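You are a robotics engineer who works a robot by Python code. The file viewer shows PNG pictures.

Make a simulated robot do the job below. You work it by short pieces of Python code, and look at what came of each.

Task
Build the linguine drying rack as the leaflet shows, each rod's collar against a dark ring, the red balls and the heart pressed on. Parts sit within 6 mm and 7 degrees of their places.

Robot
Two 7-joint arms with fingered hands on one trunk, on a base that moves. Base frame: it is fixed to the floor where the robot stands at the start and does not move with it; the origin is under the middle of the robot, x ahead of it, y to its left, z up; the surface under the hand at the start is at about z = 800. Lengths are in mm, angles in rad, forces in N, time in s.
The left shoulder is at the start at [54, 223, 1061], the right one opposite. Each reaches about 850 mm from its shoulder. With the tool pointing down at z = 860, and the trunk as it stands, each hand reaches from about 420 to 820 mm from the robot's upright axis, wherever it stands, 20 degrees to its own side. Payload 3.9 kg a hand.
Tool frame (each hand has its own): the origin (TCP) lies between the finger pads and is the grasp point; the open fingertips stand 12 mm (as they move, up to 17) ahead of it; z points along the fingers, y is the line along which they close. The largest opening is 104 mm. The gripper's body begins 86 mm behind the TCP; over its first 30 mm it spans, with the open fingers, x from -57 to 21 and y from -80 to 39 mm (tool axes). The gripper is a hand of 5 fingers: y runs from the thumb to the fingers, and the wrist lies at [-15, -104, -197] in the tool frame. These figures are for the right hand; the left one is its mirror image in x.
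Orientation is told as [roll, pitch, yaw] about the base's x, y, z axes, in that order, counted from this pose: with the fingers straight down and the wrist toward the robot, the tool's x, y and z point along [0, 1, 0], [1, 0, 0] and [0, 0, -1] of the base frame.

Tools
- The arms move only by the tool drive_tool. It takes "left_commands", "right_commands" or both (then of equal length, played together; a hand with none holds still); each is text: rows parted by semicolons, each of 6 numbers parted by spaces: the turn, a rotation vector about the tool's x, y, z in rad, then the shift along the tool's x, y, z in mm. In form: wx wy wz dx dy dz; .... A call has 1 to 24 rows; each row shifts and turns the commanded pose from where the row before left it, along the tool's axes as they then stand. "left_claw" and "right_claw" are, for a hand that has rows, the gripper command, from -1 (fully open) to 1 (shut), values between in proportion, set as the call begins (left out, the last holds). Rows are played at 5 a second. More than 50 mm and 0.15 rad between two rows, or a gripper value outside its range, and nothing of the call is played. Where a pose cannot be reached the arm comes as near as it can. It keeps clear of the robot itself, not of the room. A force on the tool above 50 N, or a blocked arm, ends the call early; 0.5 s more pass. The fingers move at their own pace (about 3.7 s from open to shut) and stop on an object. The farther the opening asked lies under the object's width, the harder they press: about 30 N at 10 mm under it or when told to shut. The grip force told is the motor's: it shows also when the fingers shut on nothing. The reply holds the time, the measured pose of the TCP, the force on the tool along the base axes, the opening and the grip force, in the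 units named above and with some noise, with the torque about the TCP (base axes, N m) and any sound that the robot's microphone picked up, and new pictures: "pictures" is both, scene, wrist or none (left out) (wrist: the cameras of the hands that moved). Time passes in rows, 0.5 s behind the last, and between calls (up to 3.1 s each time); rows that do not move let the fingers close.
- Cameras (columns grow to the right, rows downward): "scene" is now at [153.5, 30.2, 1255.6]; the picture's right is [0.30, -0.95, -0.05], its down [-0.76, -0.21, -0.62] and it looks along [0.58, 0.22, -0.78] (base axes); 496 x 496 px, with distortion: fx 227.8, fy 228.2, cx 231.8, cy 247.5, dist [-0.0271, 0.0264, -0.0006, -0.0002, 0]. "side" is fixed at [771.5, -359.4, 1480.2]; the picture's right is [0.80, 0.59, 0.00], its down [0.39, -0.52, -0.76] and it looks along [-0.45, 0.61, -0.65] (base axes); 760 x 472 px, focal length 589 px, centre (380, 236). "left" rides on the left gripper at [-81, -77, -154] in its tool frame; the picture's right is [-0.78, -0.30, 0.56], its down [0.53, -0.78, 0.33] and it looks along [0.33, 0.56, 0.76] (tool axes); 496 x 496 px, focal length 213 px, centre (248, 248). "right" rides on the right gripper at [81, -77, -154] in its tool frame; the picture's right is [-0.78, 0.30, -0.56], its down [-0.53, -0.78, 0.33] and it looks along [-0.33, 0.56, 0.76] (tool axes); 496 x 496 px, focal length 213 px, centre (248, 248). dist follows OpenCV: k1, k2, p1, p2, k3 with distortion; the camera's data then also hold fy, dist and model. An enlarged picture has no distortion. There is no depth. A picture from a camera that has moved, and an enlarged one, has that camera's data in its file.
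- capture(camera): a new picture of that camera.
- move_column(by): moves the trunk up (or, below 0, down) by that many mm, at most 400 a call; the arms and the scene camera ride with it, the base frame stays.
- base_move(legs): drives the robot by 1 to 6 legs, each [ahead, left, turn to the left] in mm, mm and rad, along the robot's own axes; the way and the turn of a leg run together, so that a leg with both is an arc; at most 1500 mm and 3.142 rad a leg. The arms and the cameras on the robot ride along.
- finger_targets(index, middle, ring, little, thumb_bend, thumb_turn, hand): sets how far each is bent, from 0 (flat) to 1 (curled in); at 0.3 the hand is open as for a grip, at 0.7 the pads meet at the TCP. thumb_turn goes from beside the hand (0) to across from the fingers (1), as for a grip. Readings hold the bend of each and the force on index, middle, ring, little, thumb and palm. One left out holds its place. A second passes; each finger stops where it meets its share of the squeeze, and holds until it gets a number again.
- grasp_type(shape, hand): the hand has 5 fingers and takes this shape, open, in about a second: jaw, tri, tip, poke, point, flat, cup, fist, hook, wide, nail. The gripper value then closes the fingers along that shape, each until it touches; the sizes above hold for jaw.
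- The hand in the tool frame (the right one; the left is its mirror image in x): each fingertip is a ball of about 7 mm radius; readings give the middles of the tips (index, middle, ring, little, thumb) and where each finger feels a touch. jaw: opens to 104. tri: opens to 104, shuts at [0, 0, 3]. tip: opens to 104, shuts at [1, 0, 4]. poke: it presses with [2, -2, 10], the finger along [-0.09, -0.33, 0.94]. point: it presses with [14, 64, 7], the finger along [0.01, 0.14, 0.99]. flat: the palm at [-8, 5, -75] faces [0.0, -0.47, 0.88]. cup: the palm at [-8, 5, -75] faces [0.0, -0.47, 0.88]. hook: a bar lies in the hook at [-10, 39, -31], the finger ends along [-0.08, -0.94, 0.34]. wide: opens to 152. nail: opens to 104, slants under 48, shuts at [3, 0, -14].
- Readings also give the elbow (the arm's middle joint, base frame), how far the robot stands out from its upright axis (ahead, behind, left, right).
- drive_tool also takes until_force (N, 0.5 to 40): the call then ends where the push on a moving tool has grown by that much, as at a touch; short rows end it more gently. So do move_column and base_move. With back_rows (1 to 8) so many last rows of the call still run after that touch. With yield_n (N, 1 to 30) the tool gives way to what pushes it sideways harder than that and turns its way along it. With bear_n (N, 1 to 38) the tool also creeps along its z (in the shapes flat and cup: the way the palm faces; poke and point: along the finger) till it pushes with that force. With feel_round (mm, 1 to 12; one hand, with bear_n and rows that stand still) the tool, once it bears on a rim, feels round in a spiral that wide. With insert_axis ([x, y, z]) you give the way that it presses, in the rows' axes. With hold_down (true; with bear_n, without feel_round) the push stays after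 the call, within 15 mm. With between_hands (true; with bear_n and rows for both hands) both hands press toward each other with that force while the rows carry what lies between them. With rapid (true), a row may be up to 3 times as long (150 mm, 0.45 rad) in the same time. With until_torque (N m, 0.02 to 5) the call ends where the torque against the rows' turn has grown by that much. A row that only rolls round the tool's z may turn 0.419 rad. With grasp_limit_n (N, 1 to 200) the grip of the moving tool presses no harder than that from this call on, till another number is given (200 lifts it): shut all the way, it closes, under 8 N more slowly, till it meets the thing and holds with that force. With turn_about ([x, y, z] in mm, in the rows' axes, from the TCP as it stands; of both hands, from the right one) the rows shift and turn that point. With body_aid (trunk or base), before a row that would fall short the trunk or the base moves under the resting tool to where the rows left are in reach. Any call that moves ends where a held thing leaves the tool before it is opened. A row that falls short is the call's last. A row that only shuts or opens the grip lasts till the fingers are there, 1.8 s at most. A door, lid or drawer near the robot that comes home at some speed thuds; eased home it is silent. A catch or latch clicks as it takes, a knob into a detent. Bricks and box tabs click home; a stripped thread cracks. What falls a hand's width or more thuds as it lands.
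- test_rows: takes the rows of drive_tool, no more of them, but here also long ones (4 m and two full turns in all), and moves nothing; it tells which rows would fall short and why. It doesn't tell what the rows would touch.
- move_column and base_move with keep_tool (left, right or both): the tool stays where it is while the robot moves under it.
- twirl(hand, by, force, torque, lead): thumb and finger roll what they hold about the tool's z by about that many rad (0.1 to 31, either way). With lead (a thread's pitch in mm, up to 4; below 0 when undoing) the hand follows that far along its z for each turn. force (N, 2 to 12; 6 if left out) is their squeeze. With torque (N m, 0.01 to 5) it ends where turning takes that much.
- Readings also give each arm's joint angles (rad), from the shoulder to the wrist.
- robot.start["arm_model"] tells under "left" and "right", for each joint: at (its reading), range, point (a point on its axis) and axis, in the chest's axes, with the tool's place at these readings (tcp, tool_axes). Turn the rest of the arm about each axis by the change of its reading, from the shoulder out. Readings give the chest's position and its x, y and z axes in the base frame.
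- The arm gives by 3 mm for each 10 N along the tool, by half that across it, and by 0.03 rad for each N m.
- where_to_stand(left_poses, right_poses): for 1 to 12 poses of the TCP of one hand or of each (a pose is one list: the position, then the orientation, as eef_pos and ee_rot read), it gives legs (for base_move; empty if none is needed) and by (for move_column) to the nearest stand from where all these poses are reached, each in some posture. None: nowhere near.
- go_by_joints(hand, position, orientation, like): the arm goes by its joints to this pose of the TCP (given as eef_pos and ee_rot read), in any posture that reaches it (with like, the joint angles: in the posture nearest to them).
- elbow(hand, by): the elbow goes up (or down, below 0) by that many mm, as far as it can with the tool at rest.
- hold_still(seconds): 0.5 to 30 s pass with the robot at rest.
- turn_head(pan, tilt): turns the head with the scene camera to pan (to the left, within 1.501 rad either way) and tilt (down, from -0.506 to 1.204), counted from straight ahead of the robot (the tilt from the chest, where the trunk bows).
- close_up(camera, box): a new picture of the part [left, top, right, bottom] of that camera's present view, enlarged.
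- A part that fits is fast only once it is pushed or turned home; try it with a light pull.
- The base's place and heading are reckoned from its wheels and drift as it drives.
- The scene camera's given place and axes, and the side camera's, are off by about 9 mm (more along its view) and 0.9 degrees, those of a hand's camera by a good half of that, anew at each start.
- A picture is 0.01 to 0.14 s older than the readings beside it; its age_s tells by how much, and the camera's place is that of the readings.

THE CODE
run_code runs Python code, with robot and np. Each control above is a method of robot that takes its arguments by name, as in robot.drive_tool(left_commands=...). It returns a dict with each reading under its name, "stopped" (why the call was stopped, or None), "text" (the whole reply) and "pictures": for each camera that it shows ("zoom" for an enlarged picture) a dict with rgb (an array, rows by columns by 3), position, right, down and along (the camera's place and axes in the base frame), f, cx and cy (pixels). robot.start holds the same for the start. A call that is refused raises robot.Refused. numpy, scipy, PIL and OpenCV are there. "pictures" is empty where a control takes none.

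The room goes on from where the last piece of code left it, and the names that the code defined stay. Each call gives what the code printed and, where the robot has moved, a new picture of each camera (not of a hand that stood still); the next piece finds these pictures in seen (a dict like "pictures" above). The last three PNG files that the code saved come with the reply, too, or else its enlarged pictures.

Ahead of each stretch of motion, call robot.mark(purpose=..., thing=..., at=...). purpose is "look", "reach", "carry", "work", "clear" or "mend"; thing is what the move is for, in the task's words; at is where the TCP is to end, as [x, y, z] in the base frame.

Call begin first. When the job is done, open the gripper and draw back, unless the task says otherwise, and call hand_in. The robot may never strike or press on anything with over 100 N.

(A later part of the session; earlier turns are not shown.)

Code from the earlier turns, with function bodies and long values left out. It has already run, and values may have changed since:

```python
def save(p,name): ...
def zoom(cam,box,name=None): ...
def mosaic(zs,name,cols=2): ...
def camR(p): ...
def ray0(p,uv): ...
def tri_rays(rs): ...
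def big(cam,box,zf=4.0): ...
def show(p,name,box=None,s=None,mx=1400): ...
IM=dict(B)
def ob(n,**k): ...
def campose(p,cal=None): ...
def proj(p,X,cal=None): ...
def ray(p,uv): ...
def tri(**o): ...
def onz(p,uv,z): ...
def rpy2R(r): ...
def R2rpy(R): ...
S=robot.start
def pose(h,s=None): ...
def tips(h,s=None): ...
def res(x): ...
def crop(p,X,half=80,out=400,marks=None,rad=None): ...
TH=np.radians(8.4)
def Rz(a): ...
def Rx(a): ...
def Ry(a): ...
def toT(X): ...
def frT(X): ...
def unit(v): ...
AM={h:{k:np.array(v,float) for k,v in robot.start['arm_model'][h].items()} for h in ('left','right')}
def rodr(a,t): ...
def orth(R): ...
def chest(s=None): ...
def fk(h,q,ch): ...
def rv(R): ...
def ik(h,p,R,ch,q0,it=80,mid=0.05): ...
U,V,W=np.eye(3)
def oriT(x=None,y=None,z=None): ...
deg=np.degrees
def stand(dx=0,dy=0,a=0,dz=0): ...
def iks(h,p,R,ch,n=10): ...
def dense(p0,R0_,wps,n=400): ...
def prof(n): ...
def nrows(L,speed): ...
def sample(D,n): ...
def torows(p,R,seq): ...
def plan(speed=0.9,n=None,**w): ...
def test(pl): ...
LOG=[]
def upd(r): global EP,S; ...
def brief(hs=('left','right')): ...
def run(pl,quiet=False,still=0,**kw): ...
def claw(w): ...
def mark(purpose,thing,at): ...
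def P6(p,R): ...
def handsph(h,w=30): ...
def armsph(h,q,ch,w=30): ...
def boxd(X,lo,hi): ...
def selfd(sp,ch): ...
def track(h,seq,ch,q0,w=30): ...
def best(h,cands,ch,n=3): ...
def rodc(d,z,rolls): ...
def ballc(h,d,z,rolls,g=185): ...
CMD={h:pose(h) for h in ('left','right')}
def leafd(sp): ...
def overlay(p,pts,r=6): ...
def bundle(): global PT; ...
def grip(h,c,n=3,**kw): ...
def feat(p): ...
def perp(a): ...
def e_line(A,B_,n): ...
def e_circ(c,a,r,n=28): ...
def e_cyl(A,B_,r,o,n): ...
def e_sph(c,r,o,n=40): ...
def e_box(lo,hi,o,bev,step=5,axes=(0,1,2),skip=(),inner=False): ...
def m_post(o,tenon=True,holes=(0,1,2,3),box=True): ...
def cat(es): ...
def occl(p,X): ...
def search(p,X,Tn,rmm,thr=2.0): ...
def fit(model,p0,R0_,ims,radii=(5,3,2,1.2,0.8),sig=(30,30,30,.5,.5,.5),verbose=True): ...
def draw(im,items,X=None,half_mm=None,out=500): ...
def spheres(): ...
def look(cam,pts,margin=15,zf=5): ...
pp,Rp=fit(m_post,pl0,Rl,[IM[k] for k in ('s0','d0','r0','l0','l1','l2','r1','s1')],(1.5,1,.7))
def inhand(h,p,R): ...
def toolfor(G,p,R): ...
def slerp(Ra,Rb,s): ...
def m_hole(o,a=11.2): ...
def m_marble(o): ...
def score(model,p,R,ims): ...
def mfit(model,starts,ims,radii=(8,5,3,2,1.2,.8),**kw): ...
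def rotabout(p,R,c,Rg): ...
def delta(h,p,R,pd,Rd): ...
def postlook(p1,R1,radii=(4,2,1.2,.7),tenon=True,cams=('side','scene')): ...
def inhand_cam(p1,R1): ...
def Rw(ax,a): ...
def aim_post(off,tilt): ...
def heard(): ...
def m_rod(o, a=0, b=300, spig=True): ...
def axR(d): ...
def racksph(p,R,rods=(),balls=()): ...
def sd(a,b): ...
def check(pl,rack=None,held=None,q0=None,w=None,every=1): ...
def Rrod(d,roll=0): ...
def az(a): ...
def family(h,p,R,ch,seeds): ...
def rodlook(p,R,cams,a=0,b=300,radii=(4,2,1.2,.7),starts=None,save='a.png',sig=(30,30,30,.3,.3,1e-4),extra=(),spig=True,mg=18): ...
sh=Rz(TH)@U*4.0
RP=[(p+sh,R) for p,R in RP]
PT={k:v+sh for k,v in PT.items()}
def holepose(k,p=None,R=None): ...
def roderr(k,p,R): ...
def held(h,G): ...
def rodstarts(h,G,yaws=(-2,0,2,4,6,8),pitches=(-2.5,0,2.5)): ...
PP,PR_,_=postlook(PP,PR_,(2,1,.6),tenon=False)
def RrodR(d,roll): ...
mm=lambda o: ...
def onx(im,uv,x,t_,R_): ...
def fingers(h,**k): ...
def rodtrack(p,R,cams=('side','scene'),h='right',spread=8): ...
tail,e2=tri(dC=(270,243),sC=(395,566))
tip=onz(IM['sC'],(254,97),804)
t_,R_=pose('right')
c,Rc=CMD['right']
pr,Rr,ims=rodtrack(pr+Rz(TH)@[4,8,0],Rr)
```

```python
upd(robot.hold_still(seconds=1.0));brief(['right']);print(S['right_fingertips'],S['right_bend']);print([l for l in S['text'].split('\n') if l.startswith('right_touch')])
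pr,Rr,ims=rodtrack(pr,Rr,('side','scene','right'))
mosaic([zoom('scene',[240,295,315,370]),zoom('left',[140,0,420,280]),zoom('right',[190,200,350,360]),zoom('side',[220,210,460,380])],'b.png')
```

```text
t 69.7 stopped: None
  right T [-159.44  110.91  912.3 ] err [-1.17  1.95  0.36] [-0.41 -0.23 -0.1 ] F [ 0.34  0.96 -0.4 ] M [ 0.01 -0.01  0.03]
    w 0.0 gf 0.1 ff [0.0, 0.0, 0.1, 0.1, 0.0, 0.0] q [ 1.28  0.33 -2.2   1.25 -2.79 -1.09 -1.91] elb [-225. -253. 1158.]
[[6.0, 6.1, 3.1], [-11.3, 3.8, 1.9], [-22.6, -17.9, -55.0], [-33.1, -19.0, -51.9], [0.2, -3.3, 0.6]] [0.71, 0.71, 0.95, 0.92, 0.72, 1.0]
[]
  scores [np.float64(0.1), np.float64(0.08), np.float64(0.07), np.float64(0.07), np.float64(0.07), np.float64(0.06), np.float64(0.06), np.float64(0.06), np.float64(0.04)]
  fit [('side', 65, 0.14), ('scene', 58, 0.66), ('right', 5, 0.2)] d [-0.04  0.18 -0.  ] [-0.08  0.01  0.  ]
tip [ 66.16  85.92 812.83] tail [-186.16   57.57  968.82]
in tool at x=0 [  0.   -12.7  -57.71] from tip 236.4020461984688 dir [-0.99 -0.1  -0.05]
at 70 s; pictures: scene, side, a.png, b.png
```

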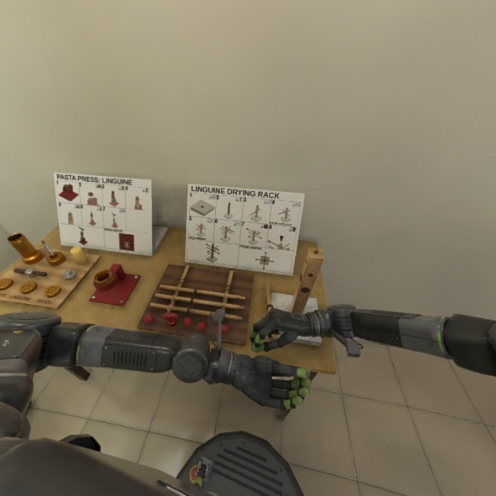

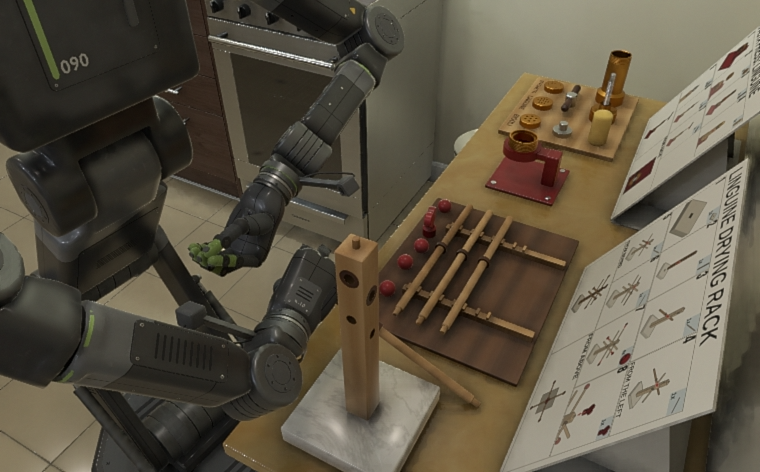

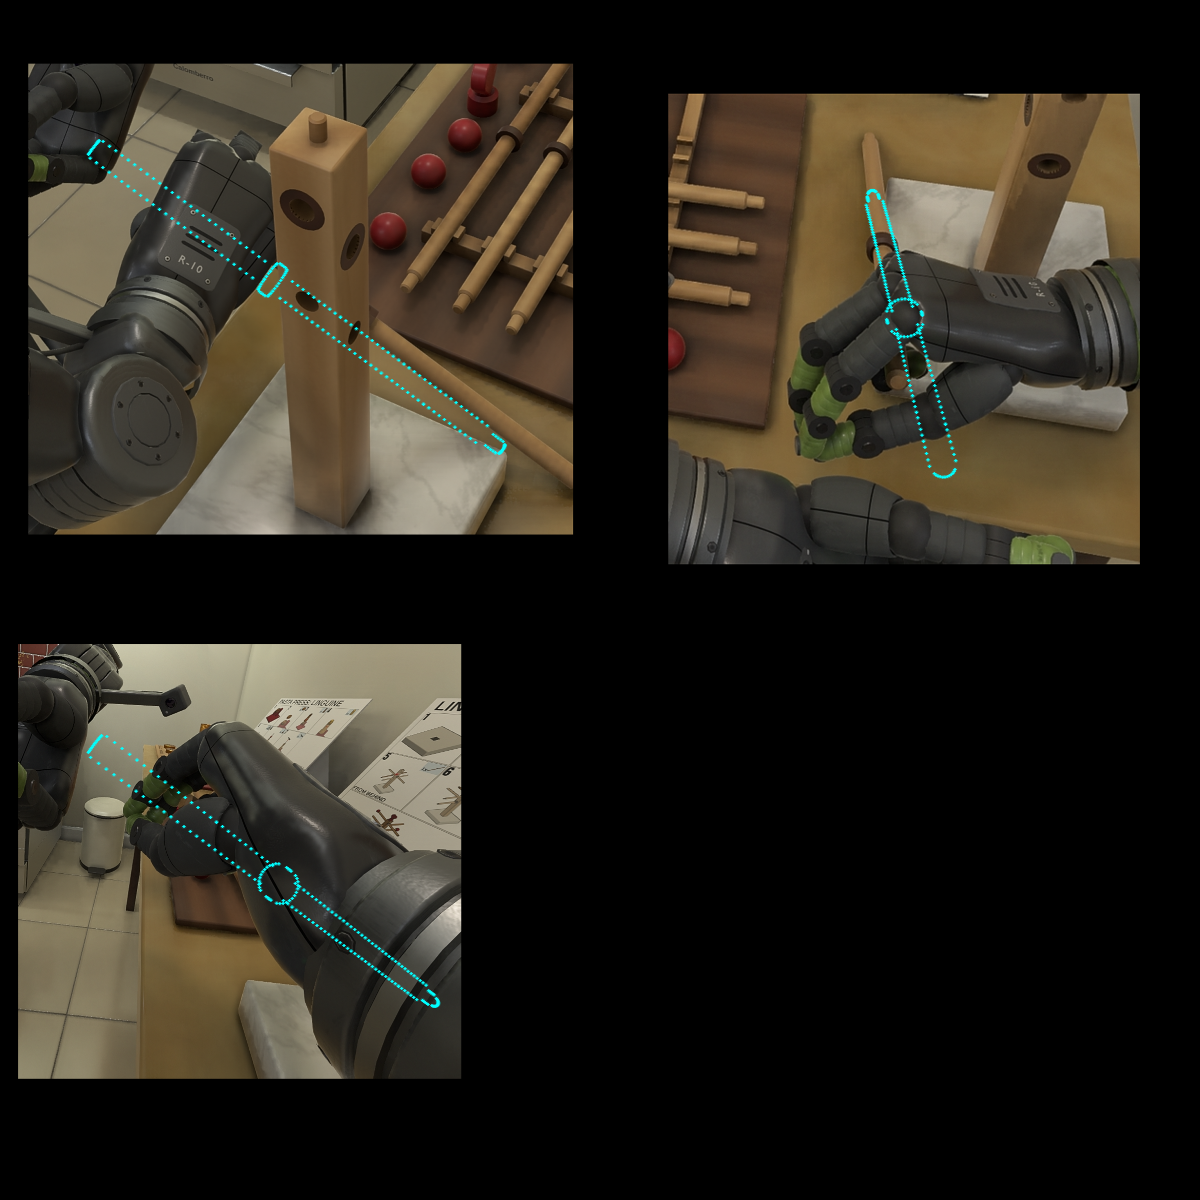

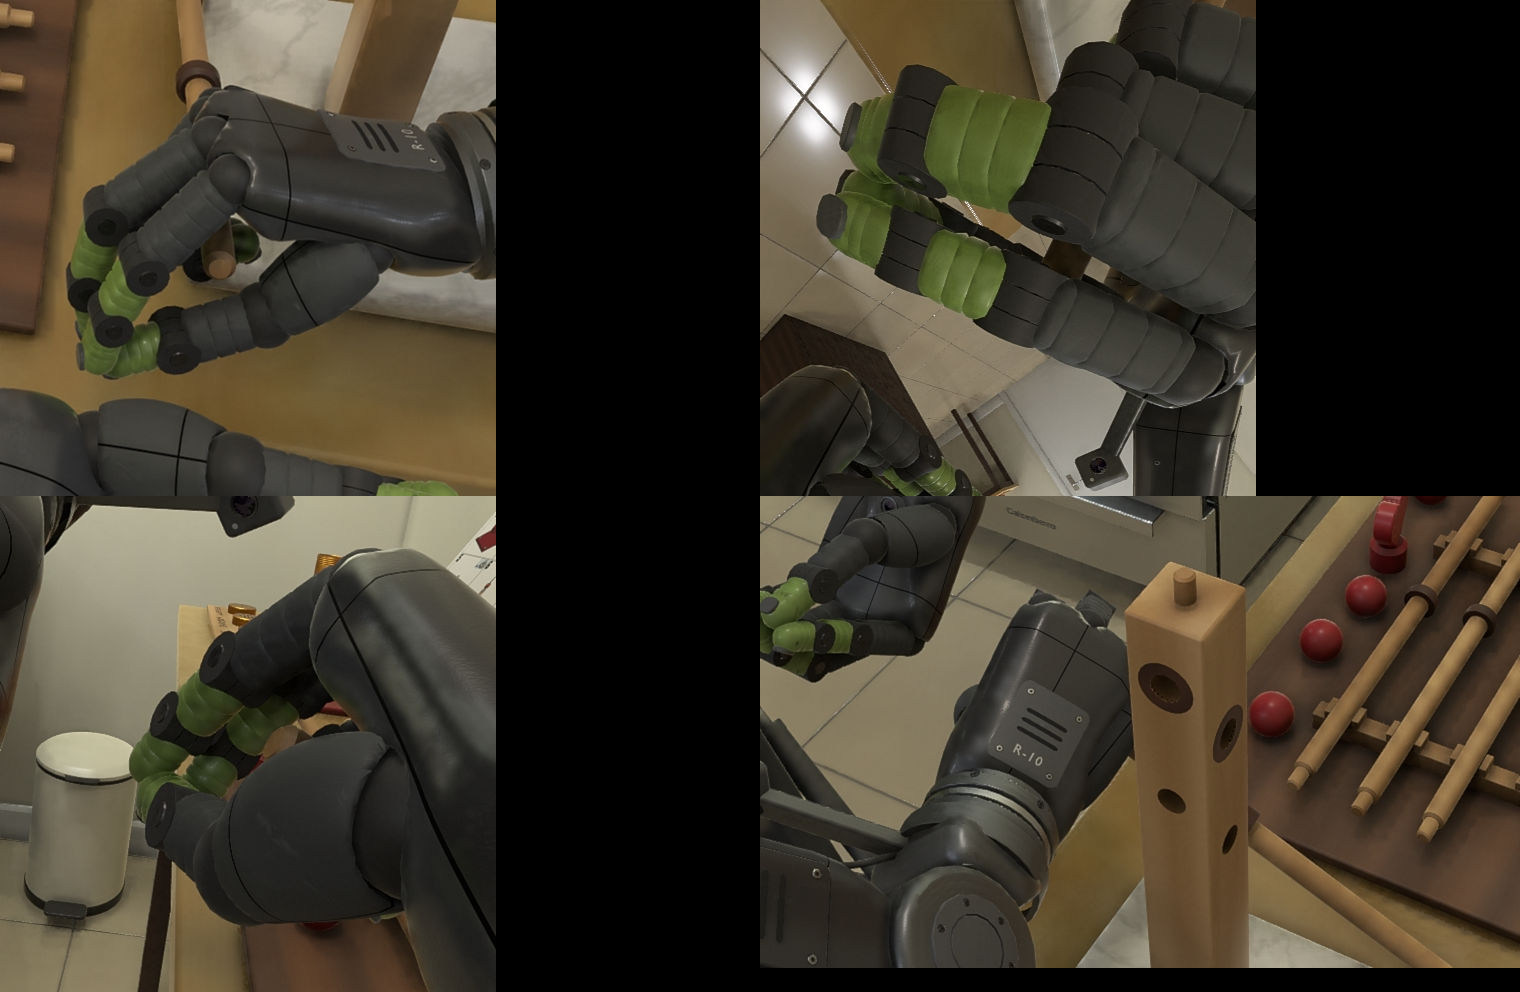

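```python
IM['dD']=big('side',[260,230,500,420],4);IM['sD']=big('scene',[235,270,315,370],8)
show(IM['dD'],'a.png');show(IM['sD'],'b.png')
```

```text
at 70 s; pictures: a.png, b.png
```

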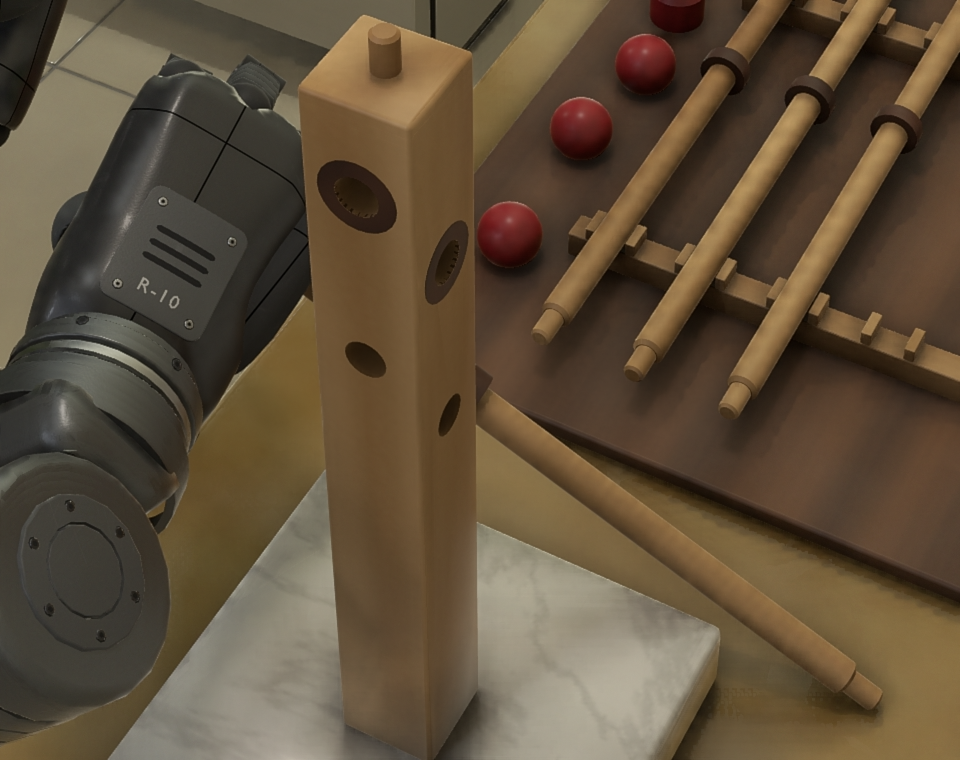

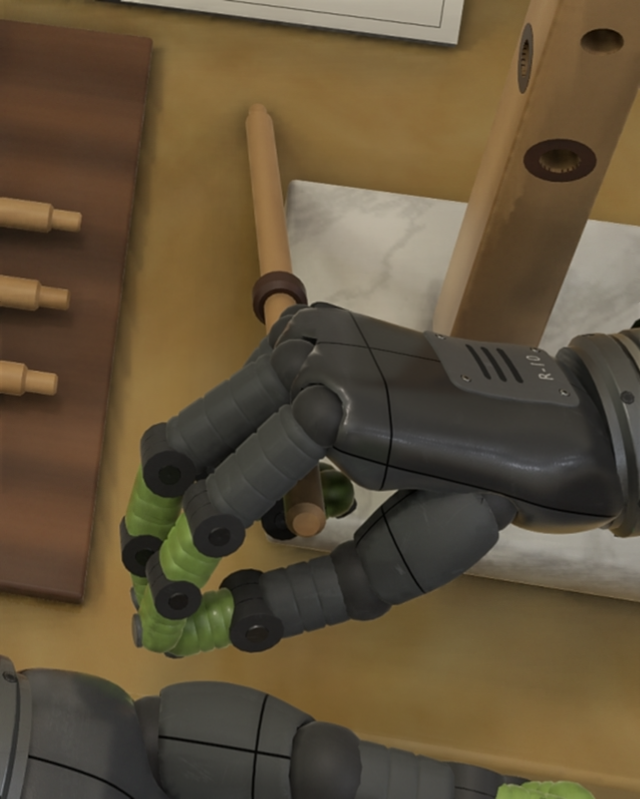

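```python
tip,e1=tri(dD=(876,700),sD=(258,107));o,d_=ray(IM['sD'],(307,521));b=(o-tip)@d_;s_=-b-np.sqrt(b*b-((o-tip)@(o-tip)-298**2));tail=o+s_*d_
print(toT(tip),e1,toT(tail))
pr,Rr=fit(m_rod,tip,axR(tip-tail),[dict(IM[k],occ=spheres()) for k in ('dD','sD')],(5,3,2,1,.6),sig=(30,30,30,.3,.3,1e-4))
print('tip',toT(pr),'tail',toT(pr-298*Rr[:,2]),'dir',Rr[:,2]@Rz(TH))
t_,R_=pose('right');print('tail in right',(pr-298*Rr[:,2]-t_)@R_,Rr[:,2]@R_)
mosaic([draw(IM[k],[(m_rod,pr,Rr)]) for k in ('dD','sD')],'a.png')
d=Rr[:,2]
MAT={k:np.array([np.r_[RP[k][0]-RP[k][1][:,2]*a,7 if abs(a-170)>6 else 11] for a in np.arange(0,299,10)]) for k in (1,2,3)}
MAT['h']=np.array([np.r_[frT([-77,v,z]),14] for v,z in((365,850),(388,850),(376,820))])
for k in ('b1','b2','b3','b4'): MAT[k]=np.array([np.r_[PT[k],13]])
def matsph(): return np.vstack(list(MAT.values()))
for ro in (50,65,80,95):
    Rg=RrodR(d,ro);pg=pr-d*190-Rg@[0,0,3.2]
    q,e,m,P=ik('left',pg,Rg,chest(),S['left_joint angles']);sp=armsph('left',q,chest(),26)
    print(ro,toT(pg),q,round(e,1),round(m,2),'rack',round(sd(sp,racksph(PP,PR_))),'right',round(sd(sp,armsph('right',S['right_joint angles'],chest(),0))),'mat',round(sd(sp,matsph())),'low',round((sp[:,2]-sp[:,3]).min()))
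```

```text
[125.35  89.65 805.38] [1.21 1.21] [-137.32   76.35  945.49]
  fit [('side', 119, 0.06), ('scene', 115, 0.08)] d [-0.47  2.9   2.55] [-0.08 -0.08  0.  ]
tip [126.21  90.16 801.62] tail [-136.25   76.47  942.08] dir [ 0.88  0.05 -0.47]
tail in right [  1.93  -0.15 -51.06] [-0.99 -0.1  -0.13]
50 [-40.29  83.93 892.99] [ 1.22  0.45 -1.55  1.25  1.85 -1.43  2.55] 0.1 0.45 rack 44 right 8 mat 46 low 866
65 [-40.65  84.36 892.37] [ 1.05  0.58 -1.37  1.35  1.86 -1.27  2.49] 0.0 0.51 rack 48 right 9 mat 39 low 859
80 [-41.03  84.6  891.67] [ 0.83  0.64 -1.17  1.41  1.89 -1.14  2.38] 0.0 0.62 rack 52 right 9 mat 30 low 849
95 [-41.43  84.61 890.93] [ 0.56  0.61 -0.86  1.41  1.91 -1.09  2.23] 0.0 0.77 rack 57 right 12 mat 19 low 841
at 70 s; pictures: a.png
```

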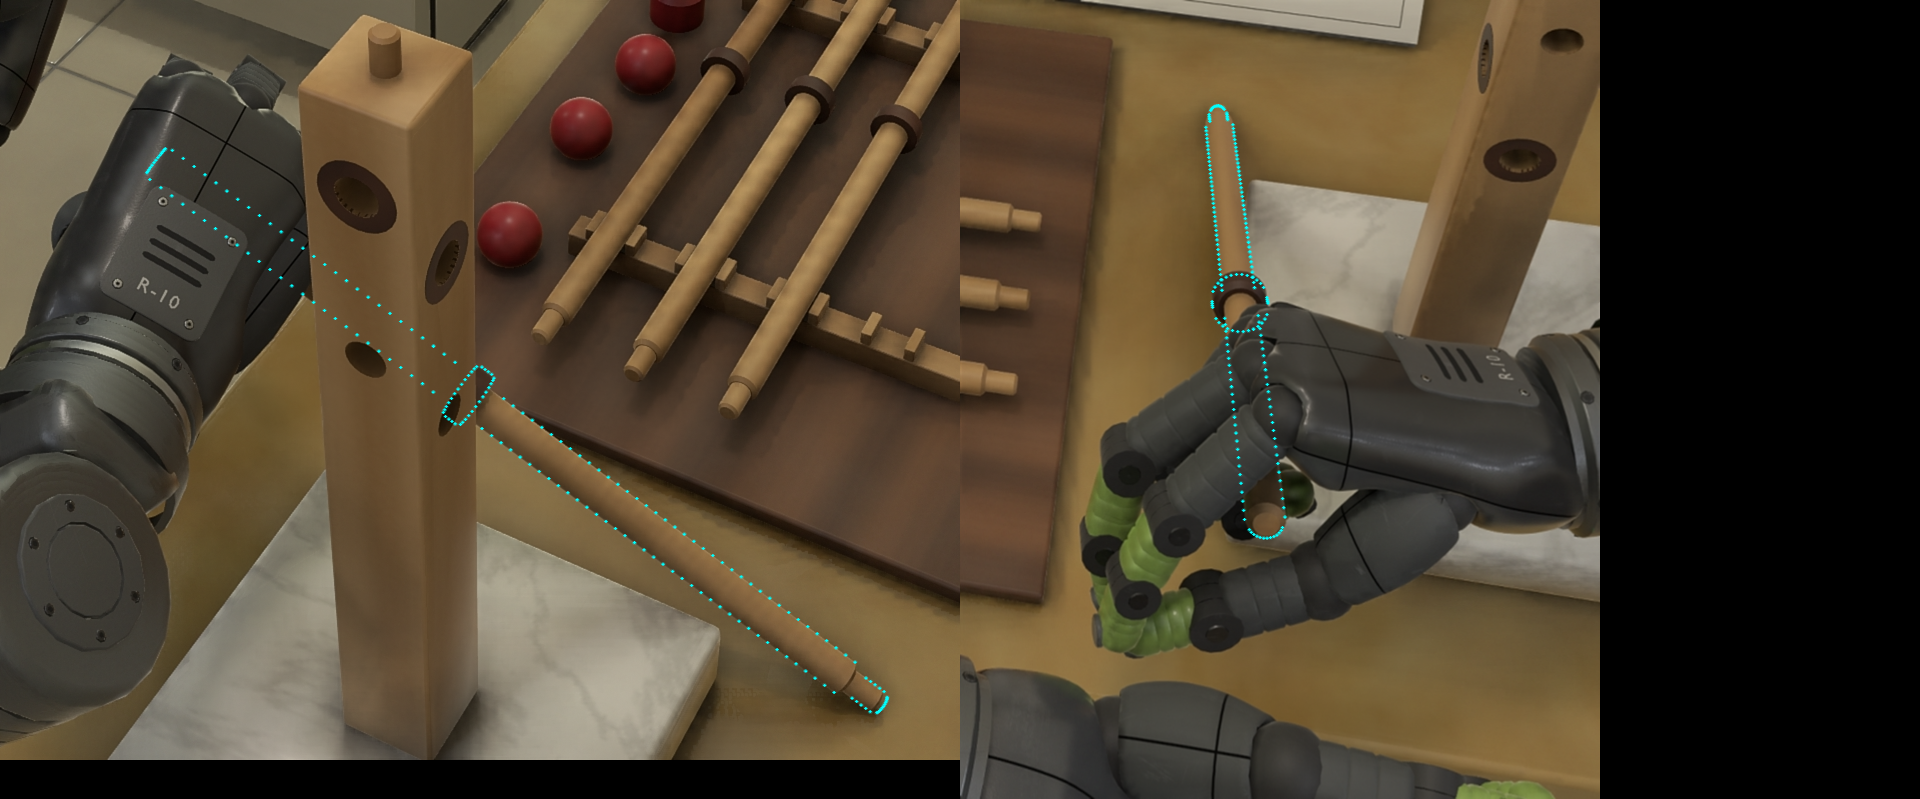

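```python
Rg=RrodR(d,85);pg=pr-d*190-Rg@[0,0,3.2]
Ra=CMD['left'][1]
lean=np.array([np.r_[pr-d*a,7] for a in np.arange(0,299,10)])
wp=[(frT([-225,120,975]),slerp(Ra,Rg,0.1)),(frT([-150,200,945]),slerp(Ra,Rg,0.55)),(frT([-55,175,903]),slerp(Ra,Rg,0.97)),(pg-Rg[:,2]*28,Rg)]
pl=plan(left=wp,speed=0.8)
check(pl,np.vstack([racksph(PP,PR_),lean,matsph()]),w={'left':30})
if 'every row' in test(pl)['text']: PLAN=pl
```

```text
0 l [-225.0, 32.0, 977.0] e0 m0.36 self83 leaf347 low916 rack62 arms37
1 l [-225.0, 64.0, 977.0] e0 m0.33 self86 leaf347 low917 rack69 arms28
2 l [-225.0, 100.0, 976.0] e0 m0.32 self98 leaf346 low917 rack77 arms35
3 l [-222.0, 135.0, 973.0] e0 m0.33 self109 leaf343 low917 rack86 arms44
4 l [-204.0, 165.0, 966.0] e0 m0.38 self133 leaf323 low910 rack91 arms44
5 l [-180.0, 188.0, 957.0] e0 m0.47 self156 leaf296 low902 rack98 arms50
6 l [-149.0, 200.0, 945.0] e0 m0.58 self186 leaf263 low891 rack89 arms58
7 l [-117.0, 197.0, 931.0] e0 m0.71 self217 leaf226 low880 rack64 arms54
8 l [-85.0, 190.0, 917.0] e0 m0.81 self243 leaf189 low868 rack41 arms52
9 l [-56.0, 176.0, 903.0] e0 m0.80 self241 leaf155 low856 rack27 arms48
10 l [-45.0, 146.0, 896.0] e0 m0.76 self229 leaf141 low850 rack22 arms30
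11 l [-42.0, 124.0, 894.0] e0 m0.72 self221 leaf138 low848 rack19 arms16
12 l [-41.0, 113.0, 894.0] e0 m0.70 self217 leaf137 low847 rack19 arms11
{'left': array([ 0.72,  0.7 , -1.03,  1.43,  1.92, -1.15,  2.3 ])}
every row is in reach
left fingertips at the last pose, as now bent (base frame): [[443.0, 72.0, 889.0], [428.0, 69.0, 897.0], [411.0, 70.0, 904.0], [396.0, 79.0, 910.0], [440.0, 73.0, 900.0]]
at 70 s; pictures: scene, side
```

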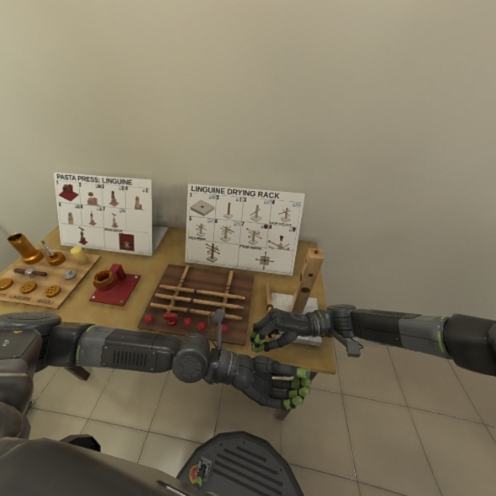

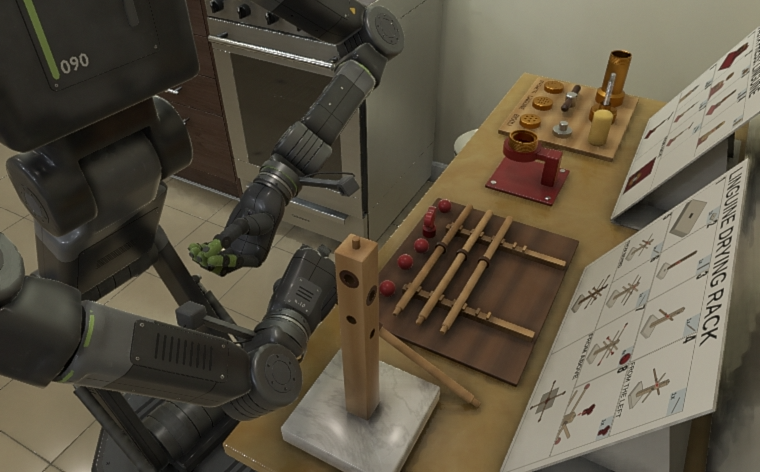

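```python
mark('mend','rod',pg)
run(PLAN,left_claw=claw(28),grasp_limit_n=6);brief(['right']);print(S['right_fingertips'],S['right_bend'])
def rod_in_hand(h,p,R,radii=(6,4,2,1,.6),a=30,save='b.png',zf=3):
    im=look(h,[p-R[:,2]*a,p-R[:,2]*195],16,zf);im['occ']=None
    m=lambda o:e_cyl(-W*a,-W*160,6,o,45)+e_cyl(-W*168,-W*172,10,o,3)+m_rod(o,165,175)[-2:]
    pa,Ra_=fit(m,p,R,[im],radii,sig=(30,30,30,.3,.3,1e-4))
    o,Rc=np.array(im['position']),camR(im)
    Rt=Rc@HC[h][1].T;t_=o-Rt@HC[h][0]
    A=(pa-t_)@Rt;d_=Ra_[:,2]@Rt
    print('  in tool at x=0',A-d_*A[0]/d_[0],'from tip %.1f'%(A[0]/d_[0]),'yaw %.2f pitch %.2f'%(deg(d_[1]),deg(d_[2])))
    if save: show(draw(im,[(m,pa,Ra_)]),save,mx=900)
    return (A,Rt.T@Ra_)
HC={}
for h in ('left','right'):
    p_=robot.start['pictures'][h];t_,R_=pose(h,robot.start);HC[h]=((np.array(p_['position'])-t_)@R_,R_.T@camR(p_))
print(HC)
pr,Rr,ims=rodtrack(pr,Rr,h='left',spread=4)
G=rod_in_hand('left',pr,Rr,a=70)
```

```text
t 73.5 stopped: None
  > left joints allow a turn about the tool's z of: [4.014, -1.571]
  left T [-42.21 112.81 894.7 ] err [-0.74  0.26  1.13] [ 0.01 -0.18 -0.03] F [-0.12  0.52  0.2 ] M [-0.   -0.02  0.  ]
    w 27.0 gf 0.1 ff [0.1, 0.0, 0.0, 0.0, 0.0, 0.0] q [ 0.8   0.74 -1.18  1.44  2.01 -1.08  2.27] elb [-229.  504. 1086.]
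t 73.5 stopped: None
  > left joints allow a turn about the tool's z of: [4.014, -1.571]
  right T [-159.22  111.08  912.3 ] err [-0.94  2.12  0.36] [-0.41 -0.23 -0.1 ] F [-0.06 -0.4  -0.3 ] M [ 0.01 -0.    0.  ]
    w 0.0 gf 0.5 ff [0.0, 0.0, 0.1, 1.1, 0.1, 0.1] q [ 1.28  0.33 -2.2   1.25 -2.79 -1.09 -1.91] elb [-225. -253. 1158.]
[[6.0, 6.1, 3.1], [-11.3, 3.8, 1.9], [-23.7, -9.9, -63.2], [-37.0, -8.5, -68.8], [0.2, -3.3, 0.6]] [0.71, 0.71, 1.0, 1.0, 0.72, 1.0]
{'left': (array([ -82.47,  -77.1 , -155.05]), array([[-0.78,  0.53,  0.34],
       [-0.3 , -0.78,  0.56],
       [ 0.56,  0.33,  0.76]])), 'right': (array([  81.1 ,  -77.2 , -152.25]), array([[-0.78, -0.54, -0.33],
       [ 0.3 , -0.78,  0.56],
       [-0.56,  0.33,  0.76]]))}
  scores [np.float64(0.49), np.float64(0.49), np.float64(0.49), np.float64(0.48), np.float64(0.48), np.float64(0.48), np.float64(0.48), np.float64(0.48), np.float64(0.48)]
  fit [('side', 116, 0.12), ('scene', 132, 0.11)] d [0.01 0.02 0.46] [-0.01  0.01 -0.  ]
tip [128.96  90.79 802.01] tail [-129.31   77.77  950.11]
in tool at x=0 [ 0.   -6.61 30.15] from tip 193.54386518570595 dir [-1.    0.03  0.  ]
  fit [('left', 116, 0.08)] d [ 2.18  1.17 -1.15] [ 0.2  -0.33 -0.  ]
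  in tool at x=0 [ 0.   -7.03 33.53] from tip 194.0 yaw 1.60 pitch -0.06
at 73 s; pictures: scene, left, side, a.png, b.png
```

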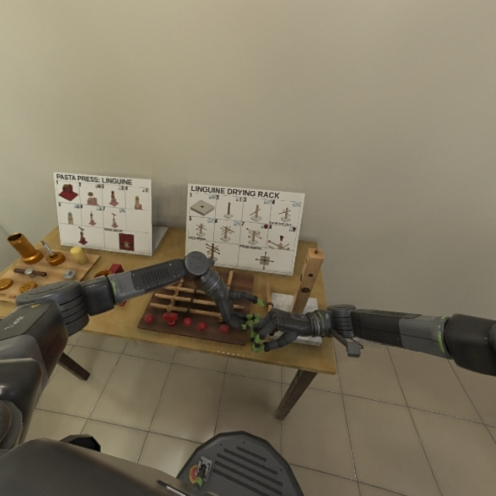

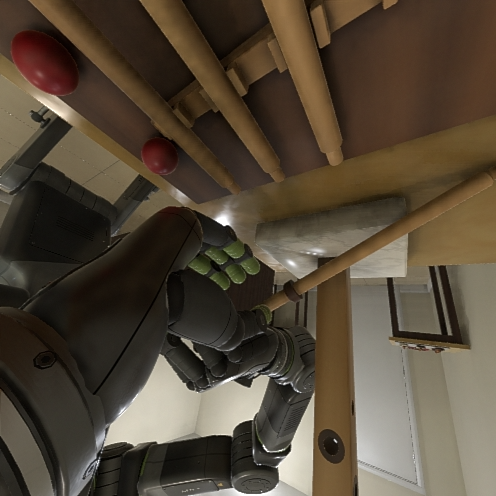

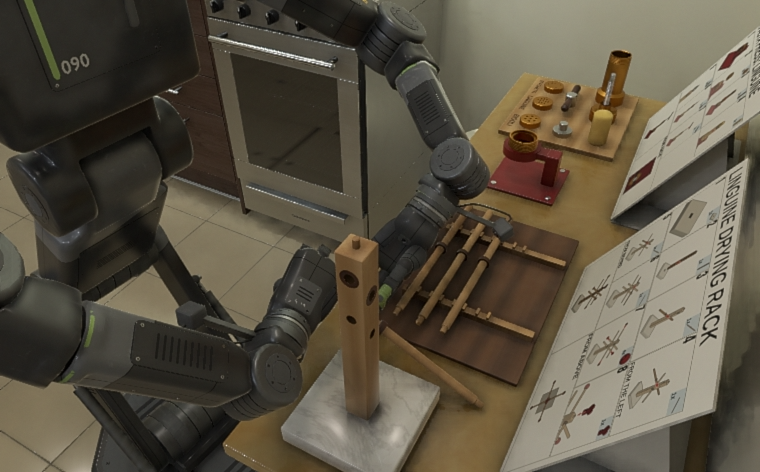

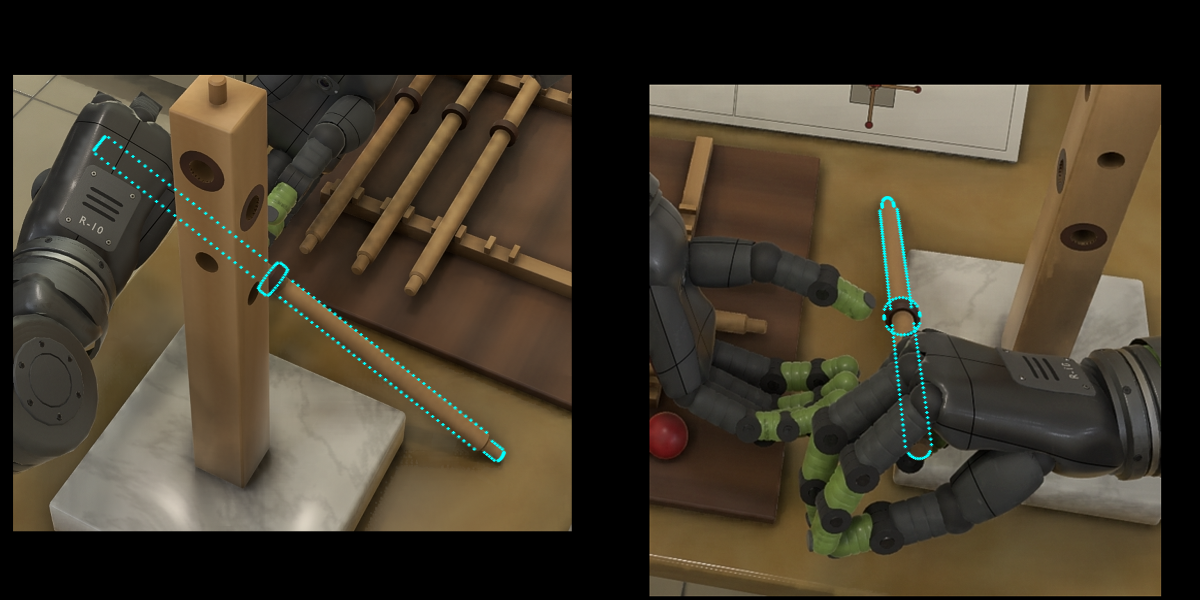

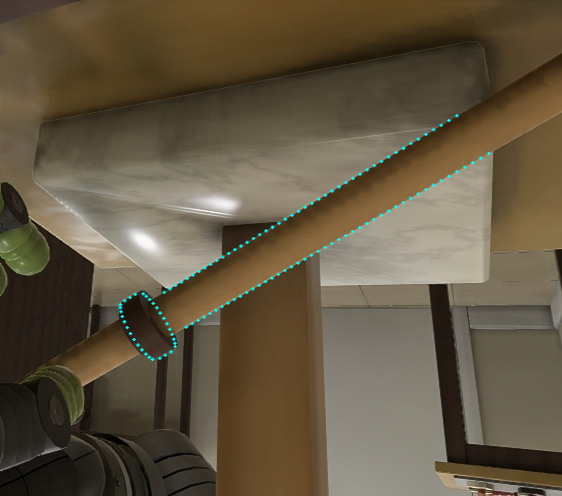

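```python
pairs=[]
for k,s in (('l0',robot.start),('l1',LOG[1]),('l2',LOG[2]),('lA',[s for s in LOG if s['clock']==53.1][0]),('lB',[s for s in LOG if s['clock']==63.2][0]),('r0',robot.start),('r1',LOG[2]),('rA',[s for s in LOG if s['clock']==53.1][0]),('rB',[s for s in LOG if s['clock']==63.2][0])):
    h=IM[k]['cam'];t_,R_=pose(h,s);print(k,(IM[k]['position']-t_)@R_,deg(rv((R_.T@camR(IM[k]))@HC[h][1].T)))
for h in ('left','right'):
    p_=robot.capture(camera=h)['pictures'][h];t_,R_=pose(h);print(h,(p_['position']-t_)@R_,deg(rv((R_.T@camR(p_))@HC[h][1].T)))
im=look('left',[PP+[0,0,0],PP+[0,0,190]],25,3)
pa,Ra_=fit(lambda o:m_post(o,False),PP,PR_,[im],(4,2,1,.6),sig=(9,9,9,.002,.002,.002));print('post by left cam',toT(pa)-toT(PP))
im2=look('left',[PT['b4']],25,4)
m_ball=lambda o:[e_sph(np.zeros(3),13.,o)]
pb,_=fit(m_ball,PT['b4'],np.eye(3),[IM[k] for k in('s0','d0','r0','r1','s1')],(2,1,.6),sig=(9,9,9,1e-4,1e-4,1e-4));print(toT(pb))
pa,_=fit(m_ball,pb,np.eye(3),[im2],(4,2,1,.6),sig=(9,9,9,1e-4,1e-4,1e-4));print('ball by left cam',toT(pa)-toT(pb))
mosaic([draw(im,[(lambda o:m_post(o,False),PP,PR_)]),draw(im2,[(m_ball,pb,np.eye(3))]),draw(IM['s0'],[(m_ball,pb,np.eye(3))],pb,20)],'a.png',3)
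```

```text
l0 [ -82.47  -77.1  -155.05] [0. 0. 0.]
l1 [ -80.64  -78.88 -154.75] [-0.14 -0.06  0.  ]
l2 [ -81.38  -77.99 -155.35] [-0.12  0.03 -0.13]
lA [ -79.81  -76.88 -153.57] [-0.1  -0.2   0.07]
lB [ -80.24  -76.21 -153.71] [ 0.11 -0.08  0.05]
r0 [  81.1   -77.2  -152.25] [0. 0. 0.]
r1 [  78.91  -77.43 -154.62] [-0.    0.15 -0.06]
rA [  80.17  -77.25 -154.85] [ 0.12  0.12 -0.  ]
rB [  81.22  -78.68 -153.03] [-0.02  0.06  0.17]
left [ -80.67  -75.42 -154.95] [-0.09 -0.08 -0.07]
right [  80.86  -78.77 -153.53] [-0.05 -0.24 -0.02]
  fit [('left', 134, 0.05)] d [-1.1  -1.89  0.03] [ 0.   -0.02  0.02]
post by left cam [-1.1  -1.89  0.03]
  fit [('scene', 40, 0.28), ('side', 40, 0.3), ('right', 20, 0.4), ('right', 40, 0.3), ('scene', 40, 0.24)] d [-0.1   0.17 -0.26] [0. 0. 0.]
[-76.09 210.43 817.44]
  fit [('left', 40, 0.06)] d [-1.49 -2.46 -1.5 ] [-0.  0. -0.]
ball by left cam [-1.83 -2.22 -1.5 ]
at 73 s; pictures: a.png
```

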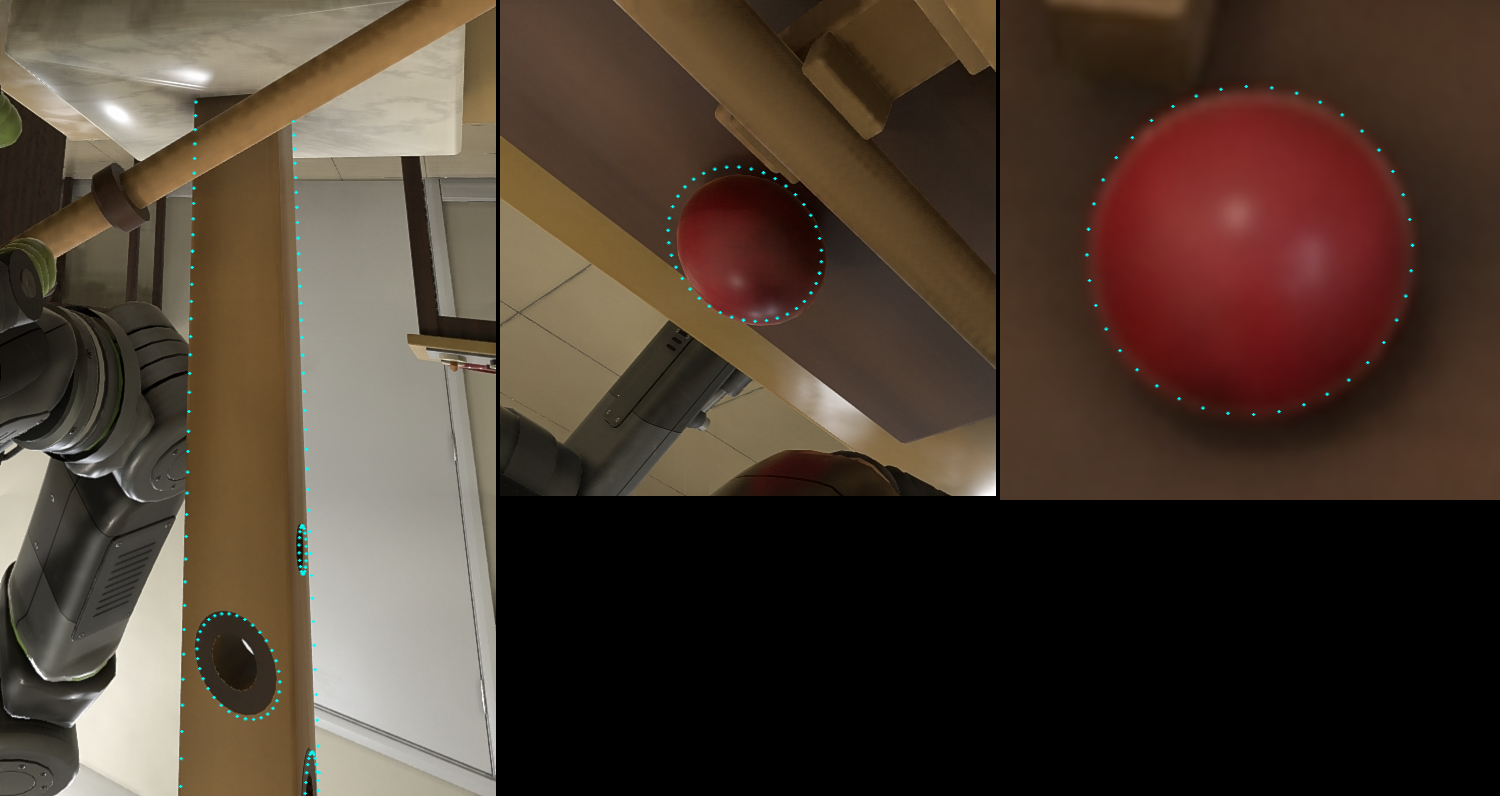

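```python
IM['l3']=big('left',[0,0,496,496],3);IM['r3']=big('right',[200,100,496,400],3.3)
IM['s3']=big('scene',[130,170,345,350],5);IM['d3']=big('side',[320,180,560,430],3)
for k in ('l3','r3','s3','d3'): IM[k]['occ']=spheres()
for k,s in (('l1',LOG[1]),('l2',LOG[2]),('r1',LOG[2]),('l0',robot.start),('r0',robot.start),('s0',robot.start),('d0',robot.start),('s1',LOG[0])):
    IM[k]['occ']=np.vstack([armsph(h,s[h+'_joint angles'],chest(s),s[h+'_grip_width']) for h in AM])
BR=12.75
m_ball=lambda o:[e_sph(np.zeros(3),BR,o)]
allim=['s0','d0','r0','l0','l1','l2','r1','s1','l3','r3','s3','d3']
OBJ=[[lambda o:m_post(o,False),PP,PR_,['l3','r3','s3','d3'],[9,9,9,3e-4,3e-4,.1]],
     [m_post,pp+sh,Rp,allim[:8],[9,9,9,.01,.01,.01]]]
for k in (1,2,3): OBJ.append([m_rod,RP[k][0],axR(Rz(TH)@-V),allim,[9,9,9,3e-4,.1,1e-5]])
for k in ('b1','b2','b3','b4'): OBJ.append([m_ball,PT[k],np.eye(3),[a for a in allim if a not in('r1','r3')],[9,9,9,1e-5,1e-5,1e-5]])
show(overlay(IM['r3'],list(PT.values())),'a.png')
show(draw(IM['l3'],[o[:3] for o in OBJ if o[1] is not OBJ[1][1]]),'b.png',mx=1000)
```

```text
at 73 s; pictures: a.png, b.png
```

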